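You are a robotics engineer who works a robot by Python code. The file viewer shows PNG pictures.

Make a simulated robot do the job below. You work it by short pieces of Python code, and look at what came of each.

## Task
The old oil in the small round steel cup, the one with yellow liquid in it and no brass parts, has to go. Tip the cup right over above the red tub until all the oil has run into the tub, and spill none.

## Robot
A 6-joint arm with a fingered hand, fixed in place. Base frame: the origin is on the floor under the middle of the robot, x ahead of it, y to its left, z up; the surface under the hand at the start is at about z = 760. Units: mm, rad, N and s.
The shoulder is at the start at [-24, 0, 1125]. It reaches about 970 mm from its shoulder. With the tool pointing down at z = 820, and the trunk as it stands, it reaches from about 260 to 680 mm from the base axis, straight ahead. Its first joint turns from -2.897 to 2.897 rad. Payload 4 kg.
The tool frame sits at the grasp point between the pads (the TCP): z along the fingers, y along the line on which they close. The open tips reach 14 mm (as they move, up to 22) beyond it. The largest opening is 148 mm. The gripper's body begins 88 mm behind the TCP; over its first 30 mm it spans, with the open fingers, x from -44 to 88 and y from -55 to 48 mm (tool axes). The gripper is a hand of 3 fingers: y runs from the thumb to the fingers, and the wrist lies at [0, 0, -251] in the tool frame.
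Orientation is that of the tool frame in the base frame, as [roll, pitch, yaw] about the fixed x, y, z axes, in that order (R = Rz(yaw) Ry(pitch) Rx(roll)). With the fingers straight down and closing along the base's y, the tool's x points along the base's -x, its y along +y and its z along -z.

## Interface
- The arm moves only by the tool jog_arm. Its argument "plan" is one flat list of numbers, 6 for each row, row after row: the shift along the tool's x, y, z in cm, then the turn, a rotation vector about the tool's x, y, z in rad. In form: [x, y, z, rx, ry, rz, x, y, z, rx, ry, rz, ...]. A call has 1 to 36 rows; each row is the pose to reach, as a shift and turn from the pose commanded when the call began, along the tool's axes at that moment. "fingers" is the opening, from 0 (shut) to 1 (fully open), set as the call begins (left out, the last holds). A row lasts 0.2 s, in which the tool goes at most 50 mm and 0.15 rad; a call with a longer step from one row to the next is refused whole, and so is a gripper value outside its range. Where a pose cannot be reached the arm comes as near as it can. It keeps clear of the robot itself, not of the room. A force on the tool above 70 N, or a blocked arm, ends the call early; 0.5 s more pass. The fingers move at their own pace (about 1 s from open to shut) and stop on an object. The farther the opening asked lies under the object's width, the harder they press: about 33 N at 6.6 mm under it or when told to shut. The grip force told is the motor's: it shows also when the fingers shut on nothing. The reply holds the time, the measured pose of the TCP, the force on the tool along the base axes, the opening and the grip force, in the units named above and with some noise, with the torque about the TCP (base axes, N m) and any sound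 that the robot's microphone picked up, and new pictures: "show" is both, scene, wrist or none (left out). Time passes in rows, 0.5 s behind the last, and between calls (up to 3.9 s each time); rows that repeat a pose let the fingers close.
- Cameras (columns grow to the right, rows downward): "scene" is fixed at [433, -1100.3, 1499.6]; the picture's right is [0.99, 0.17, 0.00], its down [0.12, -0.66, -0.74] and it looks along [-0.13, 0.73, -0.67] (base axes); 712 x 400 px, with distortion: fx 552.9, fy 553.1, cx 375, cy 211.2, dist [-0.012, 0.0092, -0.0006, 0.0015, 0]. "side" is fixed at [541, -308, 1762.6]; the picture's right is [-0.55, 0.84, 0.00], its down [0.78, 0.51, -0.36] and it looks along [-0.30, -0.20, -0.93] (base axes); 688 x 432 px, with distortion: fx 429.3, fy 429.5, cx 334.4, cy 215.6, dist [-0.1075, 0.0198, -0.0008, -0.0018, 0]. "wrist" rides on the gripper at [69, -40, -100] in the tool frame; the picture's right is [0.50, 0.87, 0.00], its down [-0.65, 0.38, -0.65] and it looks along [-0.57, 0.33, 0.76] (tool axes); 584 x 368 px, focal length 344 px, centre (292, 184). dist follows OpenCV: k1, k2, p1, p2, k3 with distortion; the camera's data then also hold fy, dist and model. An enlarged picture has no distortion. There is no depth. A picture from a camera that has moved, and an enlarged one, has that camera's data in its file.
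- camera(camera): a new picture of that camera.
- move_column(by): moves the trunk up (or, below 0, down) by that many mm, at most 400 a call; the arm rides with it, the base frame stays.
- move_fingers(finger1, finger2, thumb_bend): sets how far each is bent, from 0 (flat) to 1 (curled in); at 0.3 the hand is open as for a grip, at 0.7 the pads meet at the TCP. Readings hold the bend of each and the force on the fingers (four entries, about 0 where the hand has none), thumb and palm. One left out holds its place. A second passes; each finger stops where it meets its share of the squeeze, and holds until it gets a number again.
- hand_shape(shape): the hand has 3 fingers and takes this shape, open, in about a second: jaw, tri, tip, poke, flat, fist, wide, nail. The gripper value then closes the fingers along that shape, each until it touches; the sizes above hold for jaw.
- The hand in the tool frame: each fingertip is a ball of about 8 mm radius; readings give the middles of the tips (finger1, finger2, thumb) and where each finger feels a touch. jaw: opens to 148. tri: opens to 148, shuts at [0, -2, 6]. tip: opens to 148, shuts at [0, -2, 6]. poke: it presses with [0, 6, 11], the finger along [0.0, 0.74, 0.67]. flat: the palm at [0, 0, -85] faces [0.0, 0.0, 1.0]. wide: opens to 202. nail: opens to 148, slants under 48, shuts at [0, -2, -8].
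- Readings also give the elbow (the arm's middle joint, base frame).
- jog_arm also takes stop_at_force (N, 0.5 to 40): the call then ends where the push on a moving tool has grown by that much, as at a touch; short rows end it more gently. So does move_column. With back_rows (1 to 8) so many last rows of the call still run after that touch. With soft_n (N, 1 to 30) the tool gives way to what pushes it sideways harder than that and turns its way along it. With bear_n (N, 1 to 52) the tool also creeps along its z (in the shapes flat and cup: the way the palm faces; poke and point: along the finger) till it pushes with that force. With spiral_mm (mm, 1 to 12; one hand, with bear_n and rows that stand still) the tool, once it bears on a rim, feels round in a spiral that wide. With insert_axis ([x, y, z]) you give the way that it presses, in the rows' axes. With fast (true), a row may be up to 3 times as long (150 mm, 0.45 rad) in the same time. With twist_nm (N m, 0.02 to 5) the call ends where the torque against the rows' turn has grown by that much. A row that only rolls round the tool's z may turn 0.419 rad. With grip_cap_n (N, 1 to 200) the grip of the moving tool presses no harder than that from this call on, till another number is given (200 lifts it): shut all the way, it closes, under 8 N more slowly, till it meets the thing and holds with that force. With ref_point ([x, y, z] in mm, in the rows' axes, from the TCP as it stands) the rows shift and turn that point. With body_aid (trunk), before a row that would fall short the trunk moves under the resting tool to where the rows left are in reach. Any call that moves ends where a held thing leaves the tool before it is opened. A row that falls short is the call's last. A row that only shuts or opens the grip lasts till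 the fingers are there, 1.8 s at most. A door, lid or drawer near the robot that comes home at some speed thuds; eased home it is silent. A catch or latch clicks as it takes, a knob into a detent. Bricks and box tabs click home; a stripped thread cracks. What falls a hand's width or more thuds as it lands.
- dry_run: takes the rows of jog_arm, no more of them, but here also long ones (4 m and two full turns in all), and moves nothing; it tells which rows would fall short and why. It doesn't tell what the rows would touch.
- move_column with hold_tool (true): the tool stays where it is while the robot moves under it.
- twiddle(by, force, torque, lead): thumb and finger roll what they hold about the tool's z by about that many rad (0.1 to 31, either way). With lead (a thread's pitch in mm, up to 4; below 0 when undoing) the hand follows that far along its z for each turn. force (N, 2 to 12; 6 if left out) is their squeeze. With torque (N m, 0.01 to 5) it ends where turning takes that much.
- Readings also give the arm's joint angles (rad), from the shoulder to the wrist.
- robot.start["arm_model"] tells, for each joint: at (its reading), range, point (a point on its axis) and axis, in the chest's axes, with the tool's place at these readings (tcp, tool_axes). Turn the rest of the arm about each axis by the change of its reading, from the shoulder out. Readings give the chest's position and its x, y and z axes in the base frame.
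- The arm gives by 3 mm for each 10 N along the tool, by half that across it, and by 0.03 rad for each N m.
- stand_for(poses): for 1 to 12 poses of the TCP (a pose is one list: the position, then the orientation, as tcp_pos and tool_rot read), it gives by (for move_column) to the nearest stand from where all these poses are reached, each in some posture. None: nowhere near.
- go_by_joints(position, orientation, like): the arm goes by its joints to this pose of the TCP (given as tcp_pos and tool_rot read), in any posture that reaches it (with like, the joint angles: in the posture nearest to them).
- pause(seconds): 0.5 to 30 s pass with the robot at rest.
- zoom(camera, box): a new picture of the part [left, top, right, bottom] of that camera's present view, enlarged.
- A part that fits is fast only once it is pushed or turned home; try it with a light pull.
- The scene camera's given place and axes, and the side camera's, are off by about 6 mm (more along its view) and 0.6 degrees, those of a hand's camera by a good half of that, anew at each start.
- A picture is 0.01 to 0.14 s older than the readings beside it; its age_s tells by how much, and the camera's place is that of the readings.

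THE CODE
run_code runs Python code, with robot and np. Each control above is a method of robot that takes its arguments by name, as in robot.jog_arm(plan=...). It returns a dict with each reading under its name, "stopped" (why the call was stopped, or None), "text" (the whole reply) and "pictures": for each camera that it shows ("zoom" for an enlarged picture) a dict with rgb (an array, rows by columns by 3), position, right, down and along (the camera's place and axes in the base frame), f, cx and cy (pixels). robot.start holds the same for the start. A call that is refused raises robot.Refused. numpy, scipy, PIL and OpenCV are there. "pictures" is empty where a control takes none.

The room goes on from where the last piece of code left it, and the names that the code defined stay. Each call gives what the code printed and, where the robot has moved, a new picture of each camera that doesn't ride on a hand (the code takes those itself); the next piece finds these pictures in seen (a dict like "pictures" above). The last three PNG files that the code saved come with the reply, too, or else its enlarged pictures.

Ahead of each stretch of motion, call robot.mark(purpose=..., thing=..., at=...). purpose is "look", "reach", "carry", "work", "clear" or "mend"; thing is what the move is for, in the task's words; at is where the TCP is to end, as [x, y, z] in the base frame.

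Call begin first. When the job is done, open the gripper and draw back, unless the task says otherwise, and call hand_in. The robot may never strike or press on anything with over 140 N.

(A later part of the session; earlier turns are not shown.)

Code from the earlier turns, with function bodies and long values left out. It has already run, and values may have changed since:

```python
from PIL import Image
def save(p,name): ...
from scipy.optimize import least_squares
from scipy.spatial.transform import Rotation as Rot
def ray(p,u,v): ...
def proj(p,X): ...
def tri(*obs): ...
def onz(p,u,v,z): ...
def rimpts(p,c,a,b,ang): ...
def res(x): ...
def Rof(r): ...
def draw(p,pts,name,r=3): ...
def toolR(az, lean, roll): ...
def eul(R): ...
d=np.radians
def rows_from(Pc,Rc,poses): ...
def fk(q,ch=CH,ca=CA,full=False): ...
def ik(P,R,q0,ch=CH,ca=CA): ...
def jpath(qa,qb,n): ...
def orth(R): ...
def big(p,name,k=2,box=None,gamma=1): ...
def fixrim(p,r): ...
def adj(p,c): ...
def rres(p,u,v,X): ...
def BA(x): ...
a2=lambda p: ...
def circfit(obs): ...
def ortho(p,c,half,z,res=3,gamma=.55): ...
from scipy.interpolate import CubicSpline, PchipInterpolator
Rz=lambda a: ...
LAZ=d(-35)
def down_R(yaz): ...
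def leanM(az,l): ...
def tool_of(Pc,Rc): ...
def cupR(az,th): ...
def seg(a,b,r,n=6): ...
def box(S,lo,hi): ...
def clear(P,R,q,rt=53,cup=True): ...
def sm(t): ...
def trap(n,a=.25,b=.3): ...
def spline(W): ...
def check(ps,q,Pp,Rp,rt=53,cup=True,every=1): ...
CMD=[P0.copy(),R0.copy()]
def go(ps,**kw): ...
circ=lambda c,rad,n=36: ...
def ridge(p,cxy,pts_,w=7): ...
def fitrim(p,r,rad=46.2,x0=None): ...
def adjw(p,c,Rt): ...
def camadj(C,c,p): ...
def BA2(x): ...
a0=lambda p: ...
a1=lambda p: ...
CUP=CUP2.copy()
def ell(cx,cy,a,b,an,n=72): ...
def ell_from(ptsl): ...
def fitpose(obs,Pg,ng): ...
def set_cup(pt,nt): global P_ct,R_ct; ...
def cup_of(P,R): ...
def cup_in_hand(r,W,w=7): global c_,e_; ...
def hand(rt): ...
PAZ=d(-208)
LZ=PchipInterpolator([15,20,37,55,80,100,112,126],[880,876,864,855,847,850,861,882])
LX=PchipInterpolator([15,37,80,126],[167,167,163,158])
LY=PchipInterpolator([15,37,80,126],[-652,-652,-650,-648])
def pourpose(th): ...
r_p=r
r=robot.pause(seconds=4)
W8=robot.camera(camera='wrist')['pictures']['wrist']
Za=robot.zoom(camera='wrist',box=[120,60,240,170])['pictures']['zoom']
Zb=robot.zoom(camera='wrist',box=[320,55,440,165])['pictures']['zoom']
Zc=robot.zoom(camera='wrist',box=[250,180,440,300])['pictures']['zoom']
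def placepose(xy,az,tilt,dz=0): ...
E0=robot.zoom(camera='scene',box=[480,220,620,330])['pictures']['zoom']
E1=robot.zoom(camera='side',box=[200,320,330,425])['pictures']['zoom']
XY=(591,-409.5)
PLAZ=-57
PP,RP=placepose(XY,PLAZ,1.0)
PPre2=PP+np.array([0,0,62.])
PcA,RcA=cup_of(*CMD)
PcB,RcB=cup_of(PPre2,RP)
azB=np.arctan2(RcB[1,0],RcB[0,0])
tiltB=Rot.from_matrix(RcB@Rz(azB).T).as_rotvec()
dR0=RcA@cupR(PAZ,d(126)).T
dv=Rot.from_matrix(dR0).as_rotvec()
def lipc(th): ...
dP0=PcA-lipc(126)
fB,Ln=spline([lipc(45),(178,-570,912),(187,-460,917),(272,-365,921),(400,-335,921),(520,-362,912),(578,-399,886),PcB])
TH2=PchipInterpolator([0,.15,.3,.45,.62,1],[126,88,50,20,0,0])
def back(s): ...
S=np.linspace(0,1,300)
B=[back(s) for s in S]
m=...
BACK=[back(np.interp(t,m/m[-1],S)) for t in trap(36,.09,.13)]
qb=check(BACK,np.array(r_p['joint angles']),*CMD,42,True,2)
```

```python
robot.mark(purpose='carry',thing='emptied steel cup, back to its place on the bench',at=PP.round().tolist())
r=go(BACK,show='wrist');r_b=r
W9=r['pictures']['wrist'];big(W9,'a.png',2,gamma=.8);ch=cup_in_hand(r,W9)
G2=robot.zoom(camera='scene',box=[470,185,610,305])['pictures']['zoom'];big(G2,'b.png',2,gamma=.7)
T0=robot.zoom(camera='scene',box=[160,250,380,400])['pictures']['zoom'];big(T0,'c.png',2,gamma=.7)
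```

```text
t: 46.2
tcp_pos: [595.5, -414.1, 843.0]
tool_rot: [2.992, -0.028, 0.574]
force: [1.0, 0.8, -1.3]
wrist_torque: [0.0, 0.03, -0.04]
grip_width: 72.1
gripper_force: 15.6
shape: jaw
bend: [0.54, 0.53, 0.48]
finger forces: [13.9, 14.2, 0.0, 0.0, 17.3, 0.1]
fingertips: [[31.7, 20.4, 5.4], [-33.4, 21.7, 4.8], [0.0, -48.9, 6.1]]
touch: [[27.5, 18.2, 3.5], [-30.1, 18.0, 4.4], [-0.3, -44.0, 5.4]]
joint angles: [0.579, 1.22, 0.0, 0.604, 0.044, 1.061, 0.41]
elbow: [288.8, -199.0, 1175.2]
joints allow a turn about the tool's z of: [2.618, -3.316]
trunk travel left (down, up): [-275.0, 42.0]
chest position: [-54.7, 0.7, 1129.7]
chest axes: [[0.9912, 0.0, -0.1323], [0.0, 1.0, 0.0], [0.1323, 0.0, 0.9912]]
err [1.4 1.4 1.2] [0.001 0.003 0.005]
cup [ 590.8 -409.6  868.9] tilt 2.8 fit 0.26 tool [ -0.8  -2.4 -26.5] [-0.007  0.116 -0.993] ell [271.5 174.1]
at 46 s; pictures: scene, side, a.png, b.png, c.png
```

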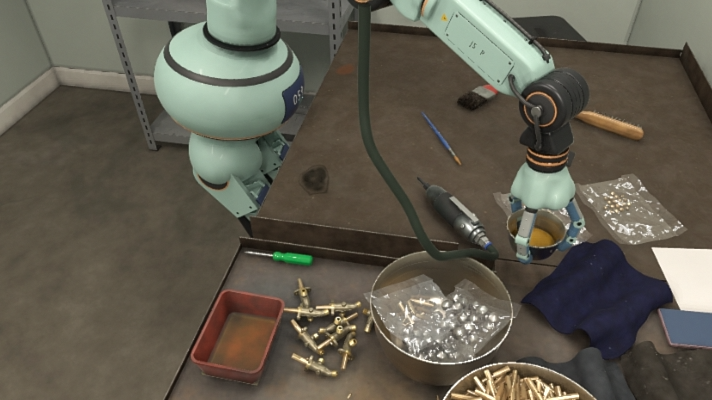

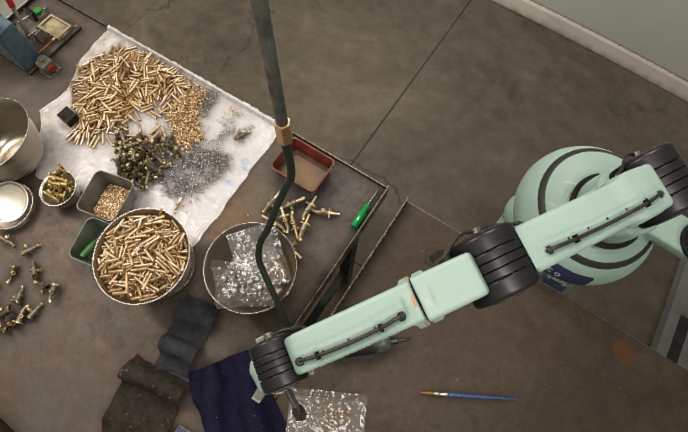

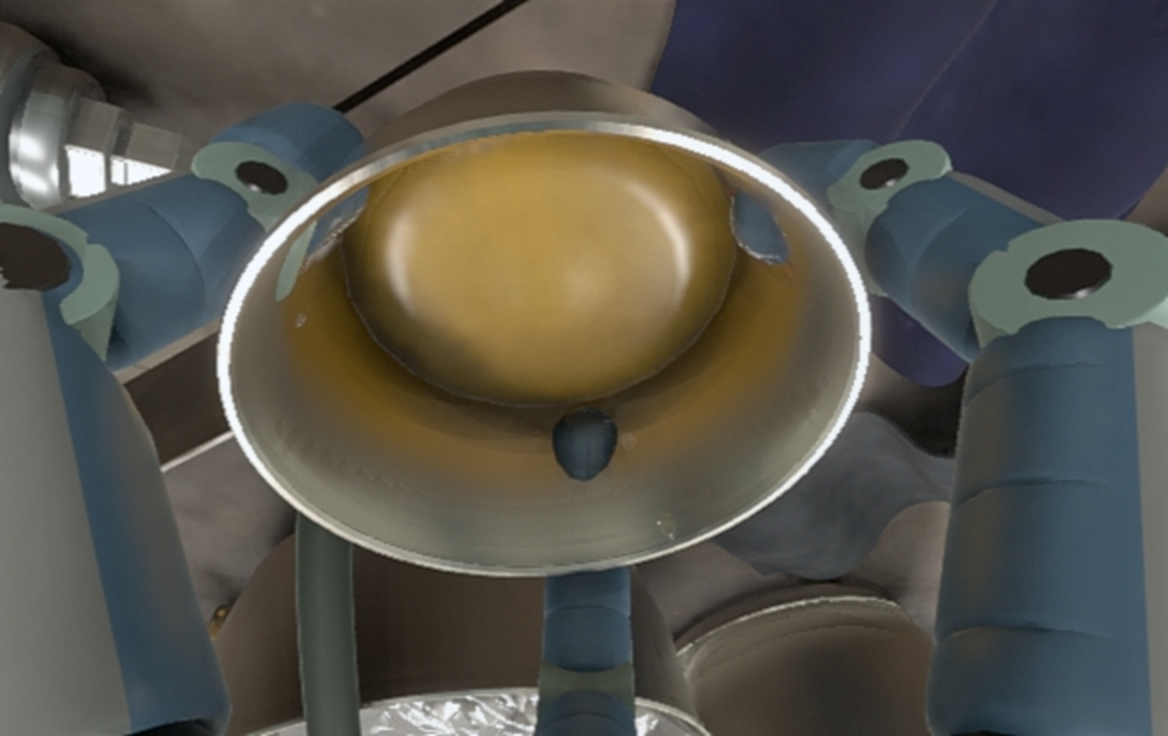

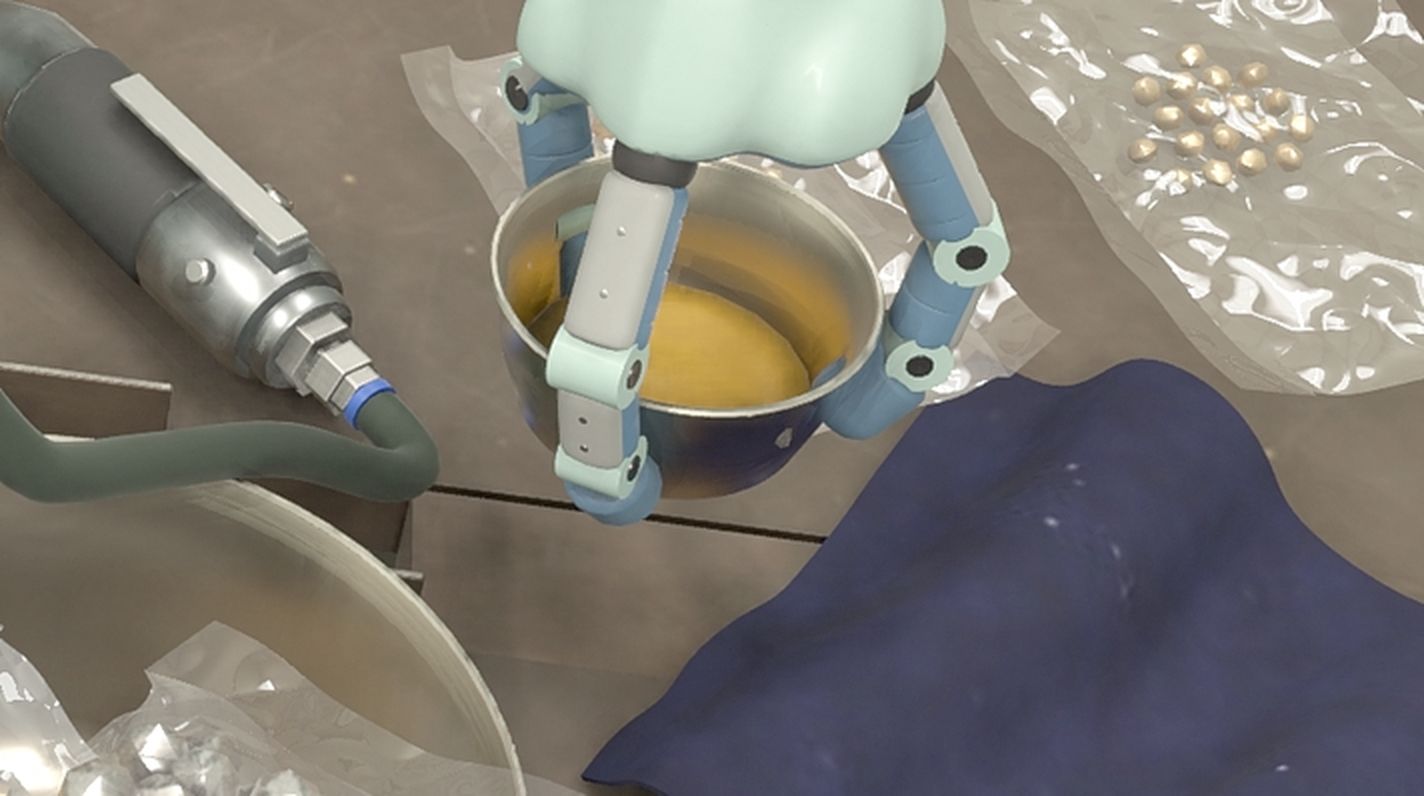

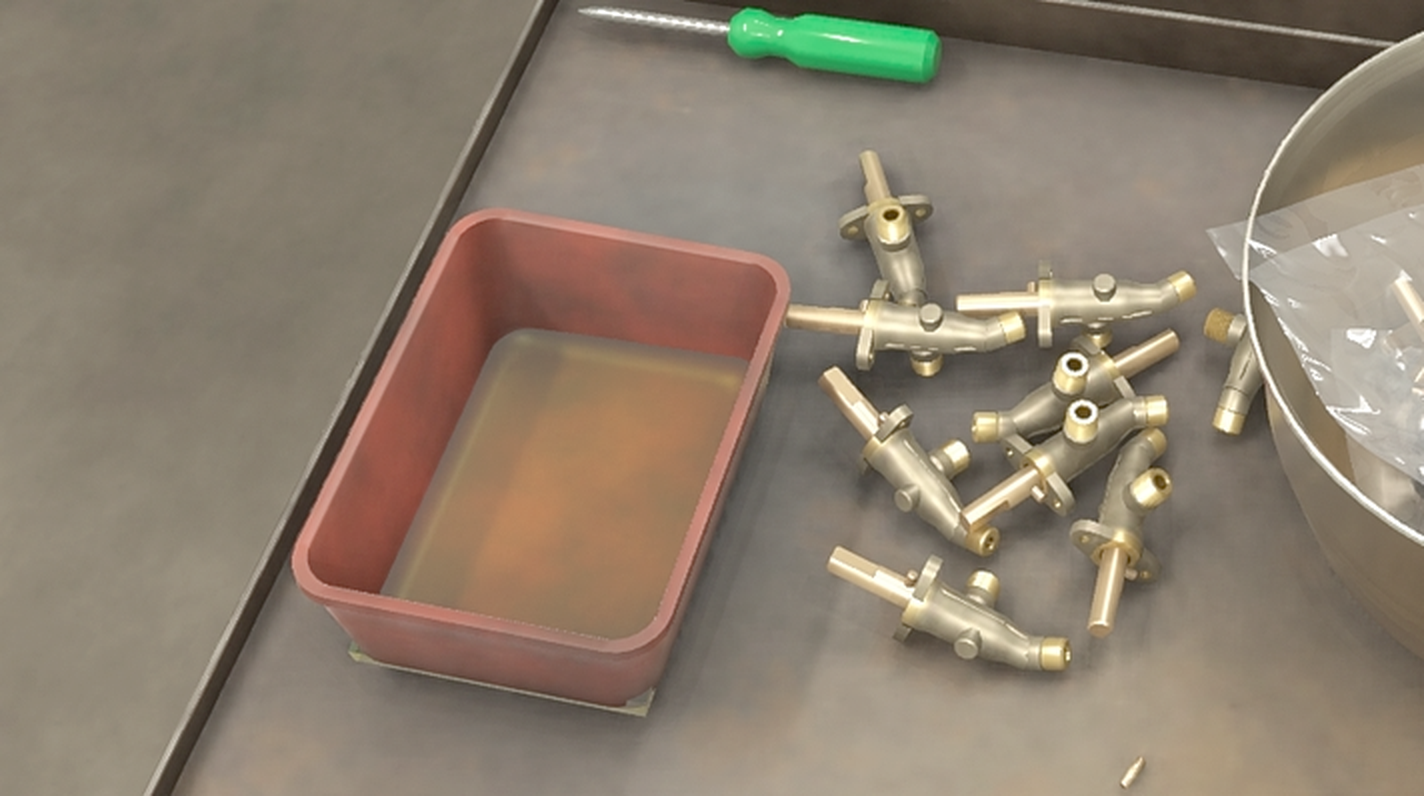

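```python
set_cup([-0.3,-2.7,-26.3],[-0.003,0.119,-0.993])
PP,RP=placepose((591.5,-409.5),PLAZ,1.9,-3);q,e=ik(PP,RP,qb);print(PP,q.round(2),clear(PP,RP,q,42))
Pa,Ra=CMD;dvv=Rot.from_matrix(RP@Ra.T).as_rotvec()
DN=[(Pa+(PP-Pa)*t,Rot.from_rotvec(dvv*sm(t*1.5)).as_matrix()@Ra) for t in (.12,.3,.5,.68,.8,.87,.915,.945,.965,.983,1)]
dr=robot.dry_run(plan=rows_from(*CMD,DN));print(dr['text'])
if dr['text'].startswith('every row'):
    robot.mark(purpose='carry',thing='emptied steel cup, set down on the bench',at=PP.round().tolist())
    r=go(DN,stop_at_force=3,show='wrist');r_d=r
    W10=r['pictures']['wrist'];save(W10,'a.png');ch=cup_in_hand(r,W10)
    G2=robot.zoom(camera='scene',box=[480,215,600,305])['pictures']['zoom'];big(G2,'b.png',2,gamma=.7)
```

```text
[ 594.33892434 -413.89530331  776.4725124 ] [0.57 1.37 0.   0.48 0.02 1.04 0.43] {'hose': 6, 'tub': 351, 'lip': 12, 'table': -9, 'bowl': 46}
every row is in reach
fingertips at the last pose, as now bent (base frame): [[633.0, -415.0, 776.0], [579.0, -451.0, 775.0], [570.0, -375.0, 764.0]]
t: 49.9
tcp_pos: [593.8, -414.6, 780.9]
tool_rot: [2.994, -0.009, 0.574]
force: [0.1, 0.5, -0.1]
wrist_torque: [0.01, 0.03, -0.01]
grip_width: 72.1
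gripper_force: 15.9
shape: jaw
bend: [0.54, 0.53, 0.48]
finger forces: [14.0, 14.3, 0.0, 0.1, 18.3, 0.1]
fingertips: [[31.7, 20.4, 5.4], [-33.4, 21.7, 4.8], [0.0, -48.9, 6.1]]
touch: [[27.1, 18.9, 3.7], [-30.3, 18.3, 4.3], [0.6, -44.6, 5.7]]
joint angles: [0.567, 1.361, 0.0, 0.485, 0.019, 1.047, 0.431]
elbow: [297.2, -200.2, 1124.6]
joints allow a turn about the tool's z of: [2.443, -3.316]
trunk travel left (down, up): [-275.0, 42.0]
chest position: [-54.8, 0.7, 1129.7]
chest axes: [[0.9912, 0.0, -0.1322], [0.0, 1.0, 0.0], [0.1322, 0.0, 0.9912]]
stopped in row 10: the force on the tool changed by as much as was asked; the commanded pose now lies on the row's line, as far along as the tool got
err [-0.5 -0.7  4.4] [ 0.002 -0.001  0.002]
cup [ 589.8 -407.3  807.4] tilt 2.0 fit 0.27 tool [  0.8  -4.3 -27.4] [-0.008  0.116 -0.993] ell [271.8 174.1]
at 50 s; pictures: scene, side, a.png, b.png
```

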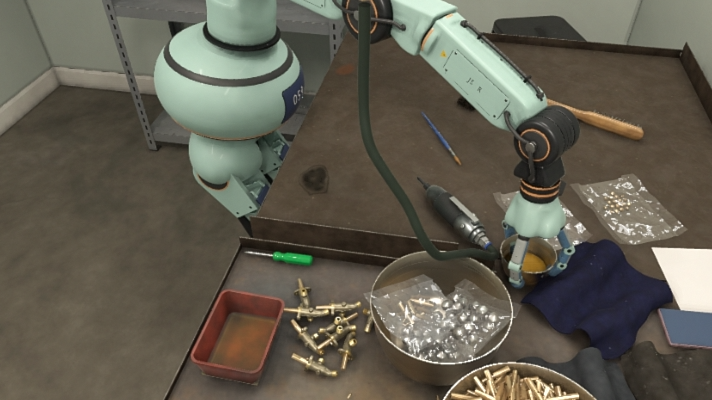

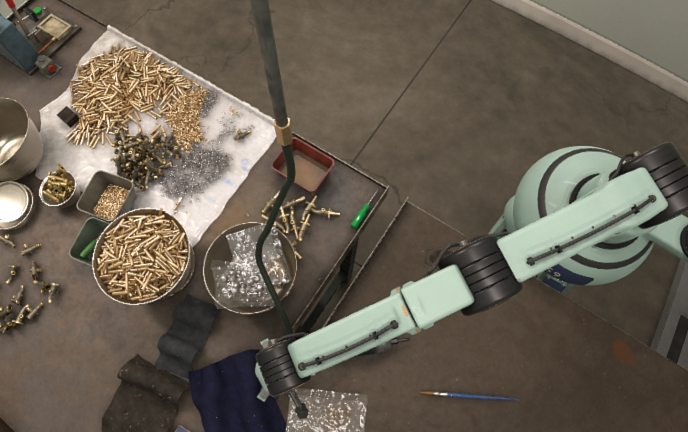

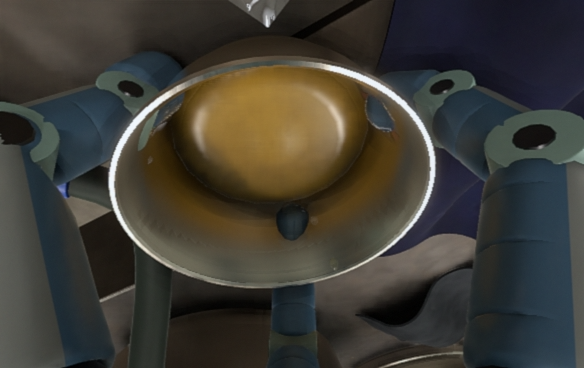

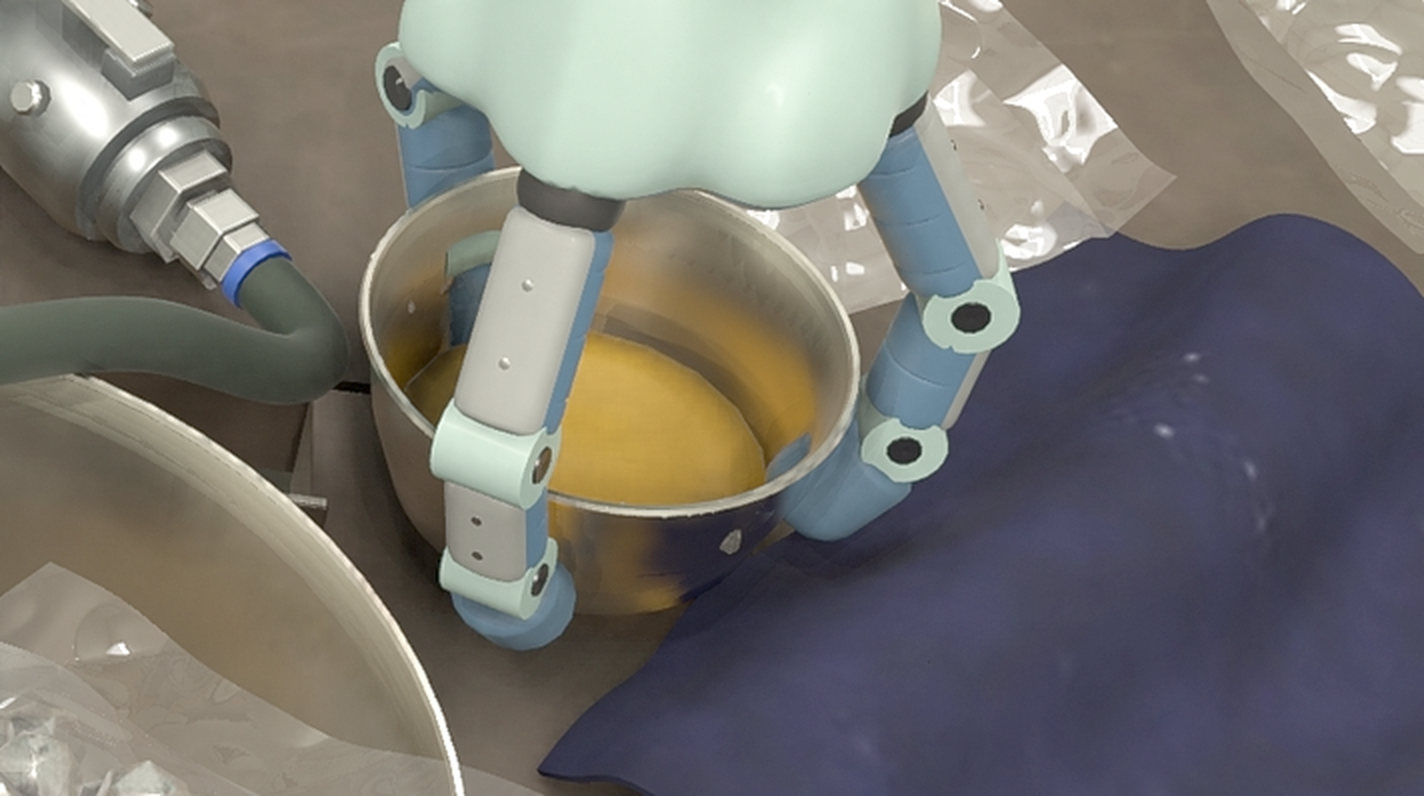

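```python
Pa,Ra=CMD[0].copy(),CMD[1].copy();up=-Ra[:,2]
offs=[up*2,up*3.5,up*6,up*14,up*28,up*46,up*66+[-2,2,0],up*86+[-9,9,0],up*104+[-20,20,0],up*118+[-33,32,0],up*128+[-44,42,0],up*133+[-50,48,0],up*135+[-52,50,0]]
OUT=[(Pa+o,Ra) for o in offs]
check(OUT,np.array(r_d['joint angles']),Pa,Ra,67,False,2)
robot.mark(purpose='clear',thing='emptied steel cup',at=OUT[-1][0].round().tolist())
r=go(OUT,fingers=0.8,show='wrist');r_o=r
save(r['pictures']['wrist'],'a.png')
G2=robot.zoom(camera='scene',box=[480,220,600,310])['pictures']['zoom'];big(G2,'b.png',2,gamma=.7)
T1=robot.zoom(camera='side',box=[240,115,400,250])['pictures']['zoom'];big(T1,'c.png',2,gamma=.7)
```

```text
0 [ 594. -414.  783.] step 2 0.0 [0.57 1.35 0.49 0.02 1.04 0.43] dq 0.01 0.0 {'hose': 20, 'tub': 348, 'lip': 21, 'table': -6, 'bowl': 39}
2 [ 593. -414.  787.] step 3 0.0 [0.57 1.34 0.51 0.02 1.04 0.43] dq 0.01 0.0 {'hose': 21, 'tub': 347, 'lip': 22, 'table': -2, 'bowl': 39}
4 [ 591. -411.  809.] step 14 0.0 [0.57 1.27 0.6  0.02 1.02 0.43] dq 0.05 0.0 {'hose': 23, 'tub': 346, 'lip': 24, 'table': 19, 'bowl': 40}
6 [ 586. -405.  846.] step 21 0.0 [0.57 1.15 0.73 0.02 1.01 0.43] dq 0.08 0.0 {'hose': 33, 'tub': 346, 'lip': 46, 'table': 56, 'bowl': 41}
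8 [ 565. -382.  884.] step 25 0.0 [0.56 0.97 1.   0.02 0.92 0.43] dq 0.14 0.0 {'hose': 37, 'tub': 341, 'lip': 83, 'table': 94, 'bowl': 55}
10 [ 539. -357.  908.] step 19 0.0 [0.55 0.83 1.22 0.02 0.85 0.44] dq 0.09 0.0 {'hose': 58, 'tub': 336, 'lip': 107, 'table': 118, 'bowl': 74}
12 [ 530. -349.  914.] step 4 0.0 [0.55 0.78 1.28 0.02 0.82 0.45] dq 0.02 0.0 {'hose': 68, 'tub': 335, 'lip': 114, 'table': 125, 'bowl': 83}
t: 52.7
tcp_pos: [531.8, -348.4, 915.0]
tool_rot: [2.99, -0.01, 0.574]
force: [-0.1, -0.9, 0.6]
wrist_torque: [-0.01, -0.02, 0.05]
grip_width: 118.3
gripper_force: 0.1
shape: jaw
bend: [0.38, 0.38, 0.38]
finger forces: [0.1, 0.0, 0.0, 0.0, 0.0, 0.0]
fingertips: [[57.3, 33.7, 6.6], [-58.0, 34.4, 6.0], [0.1, -66.8, 6.0]]
joint angles: [0.545, 0.782, 0.0, 1.288, 0.014, 0.82, 0.452]
elbow: [252.9, -148.0, 1332.9]
joints allow a turn about the tool's z of: [2.443, -3.316]
trunk travel left (down, up): [-275.0, 42.0]
chest position: [-54.9, 0.8, 1129.7]
chest axes: [[0.9912, 0.0, -0.1321], [0.0, 1.0, -0.0001], [0.1321, 0.0001, 0.9912]]
err [1.8 0.2 0.6] [-0.004  0.001  0.   ]
at 53 s; pictures: scene, side, a.png, b.png, c.png
```

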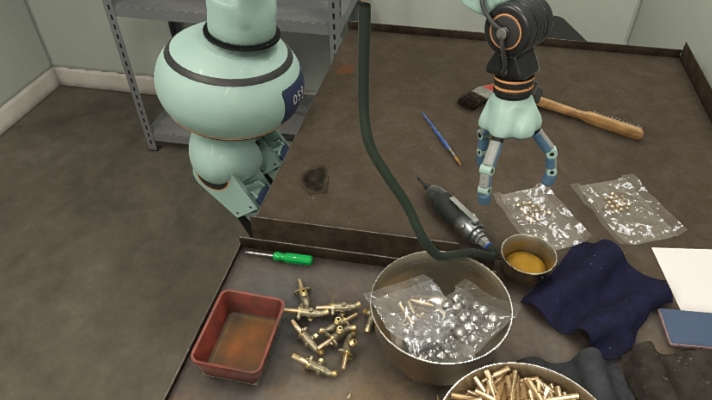

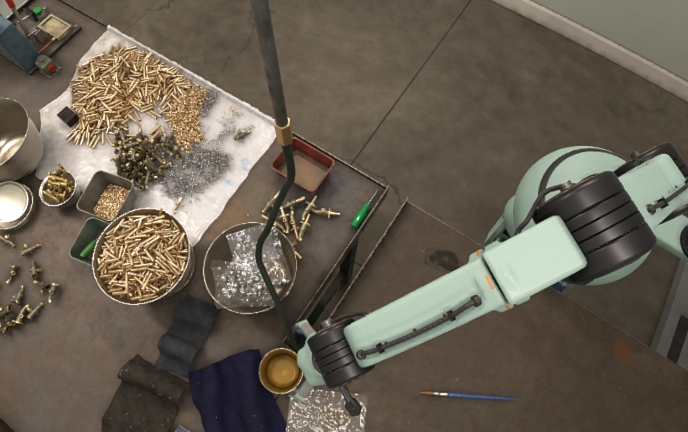

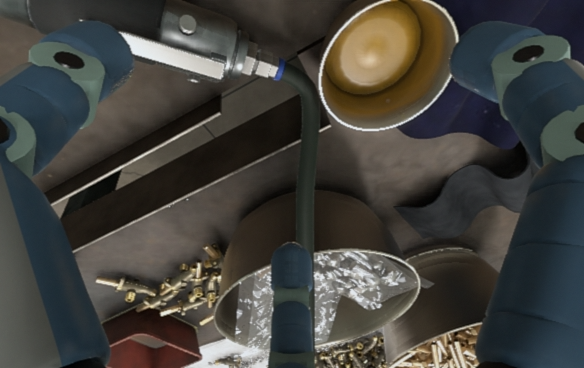

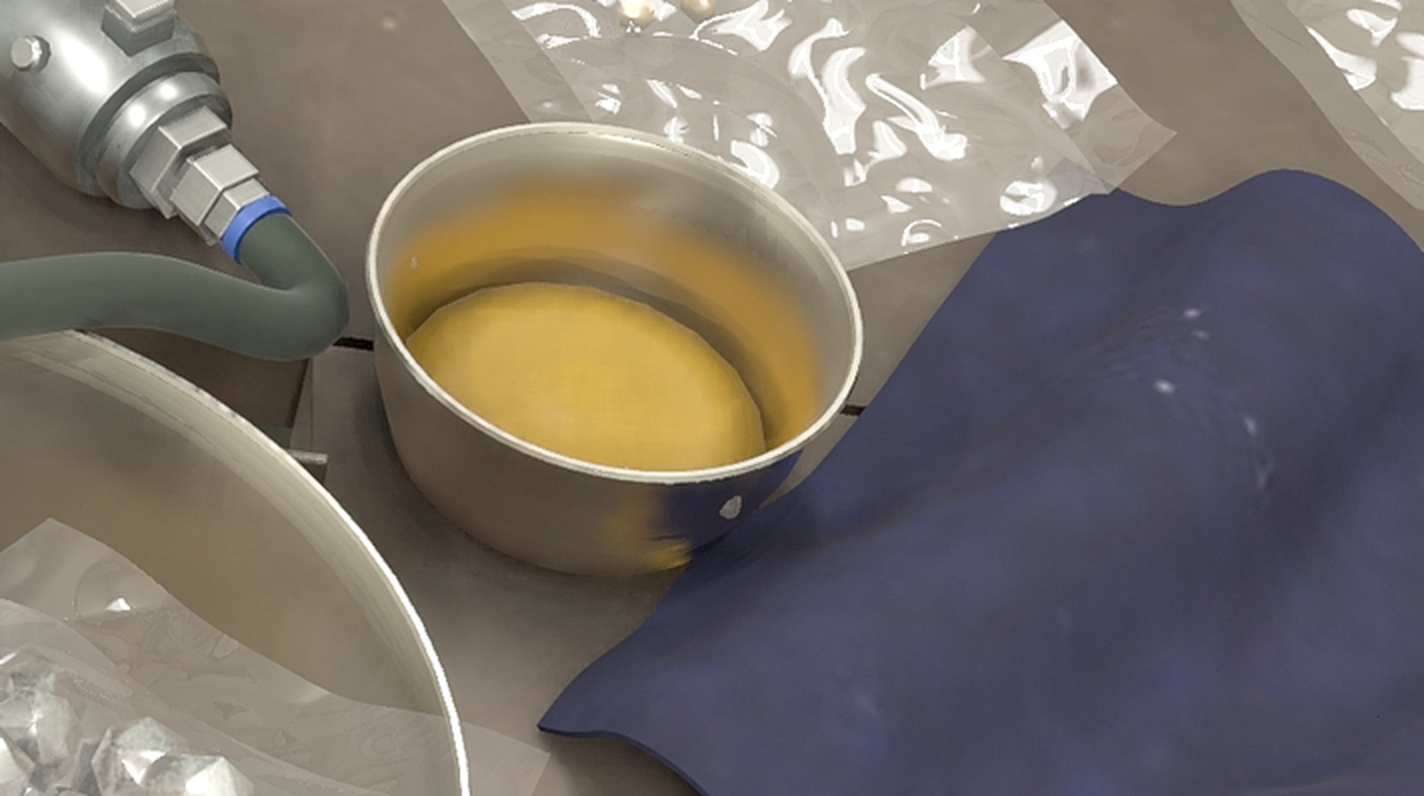

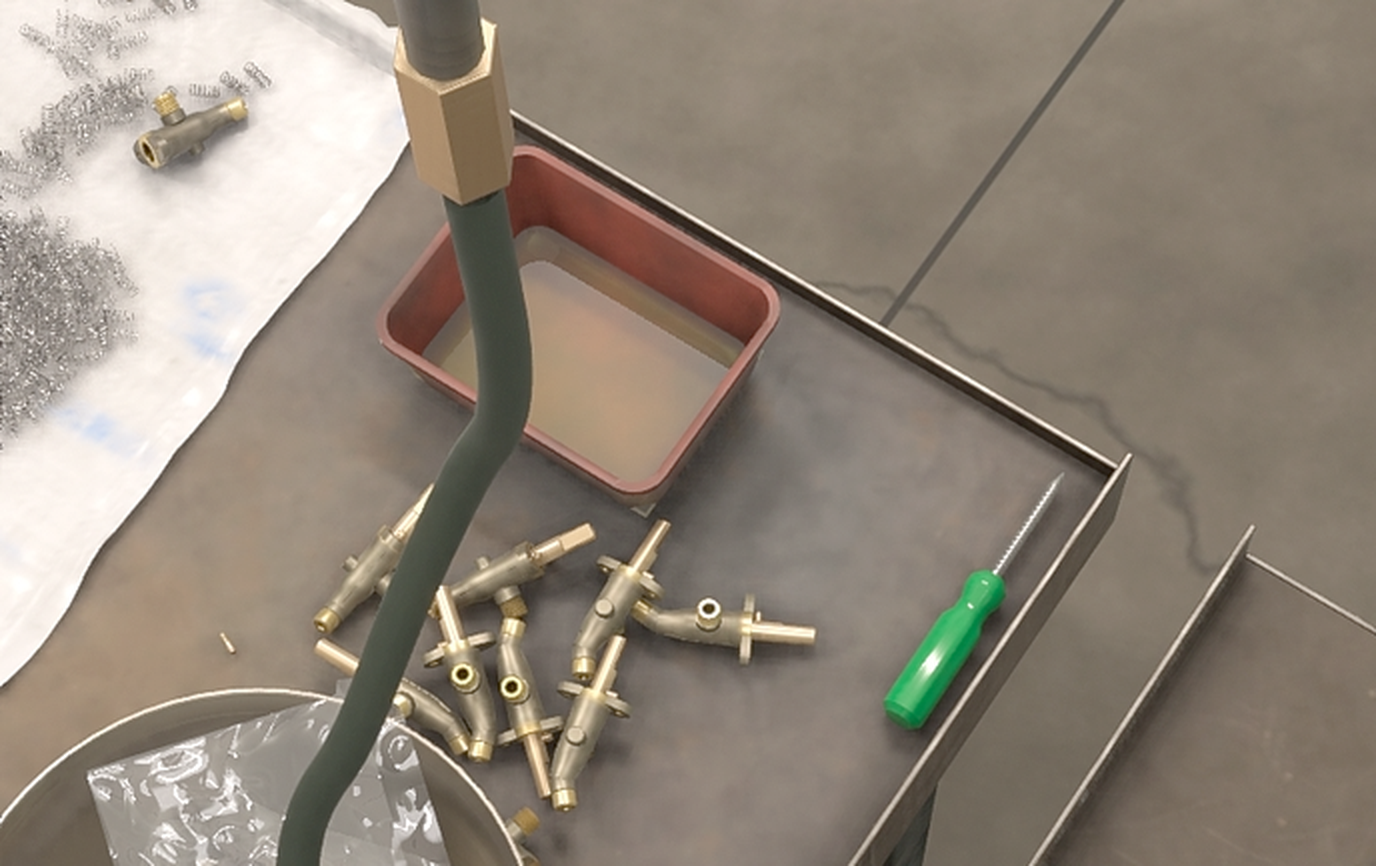

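```python
cc,ee=ell_from([(u/2,v/2) for u,v in [(370,265),(420,165),(560,124),(720,165),(830,260),(858,350),(790,450),(660,477),(500,440),(400,350)]])
rr=fixrim(G2,ridge(G2,cc,ee,4));x,e=fitrim(a0(G2),rr,46.4);print('rim',x,e)
P=np.array([onz(a0(G2),u,v,804) for u,v in rr]);q=least_squares(lambda x:np.hypot(P[:,0]-x[0],P[:,1]-x[1])-x[2],[590,-410,46]);cf=q.x;print(cf,'moved',np.hypot(*(cf[:2]-CUP[:2])))
obs=[(408,342),(440,307),(500,285),(570,283),(640,303),(700,345),(745,395),(763,445)]
q=least_squares(lambda x:[np.hypot(*(onz(a0(G2),u/2,v/2,x[0])[:2]-cf[:2]))-x[1] for u,v in obs],[765,35]);print('yellow disc z, r',q.x,np.abs(q.fun).max())
```

```text
rim [ 590.78129088 -408.08263695  806.09232984] 0.07683096283311386
[ 591.2513017  -405.98720652   46.54357911] moved 29.21927750344337
yellow disc z, r [768.30602232  36.07872496] 1.4388543718257978
at 53 s; pictures: none, as the robot has not moved
```

Request:
hand_in()

```text
Handed in.
```

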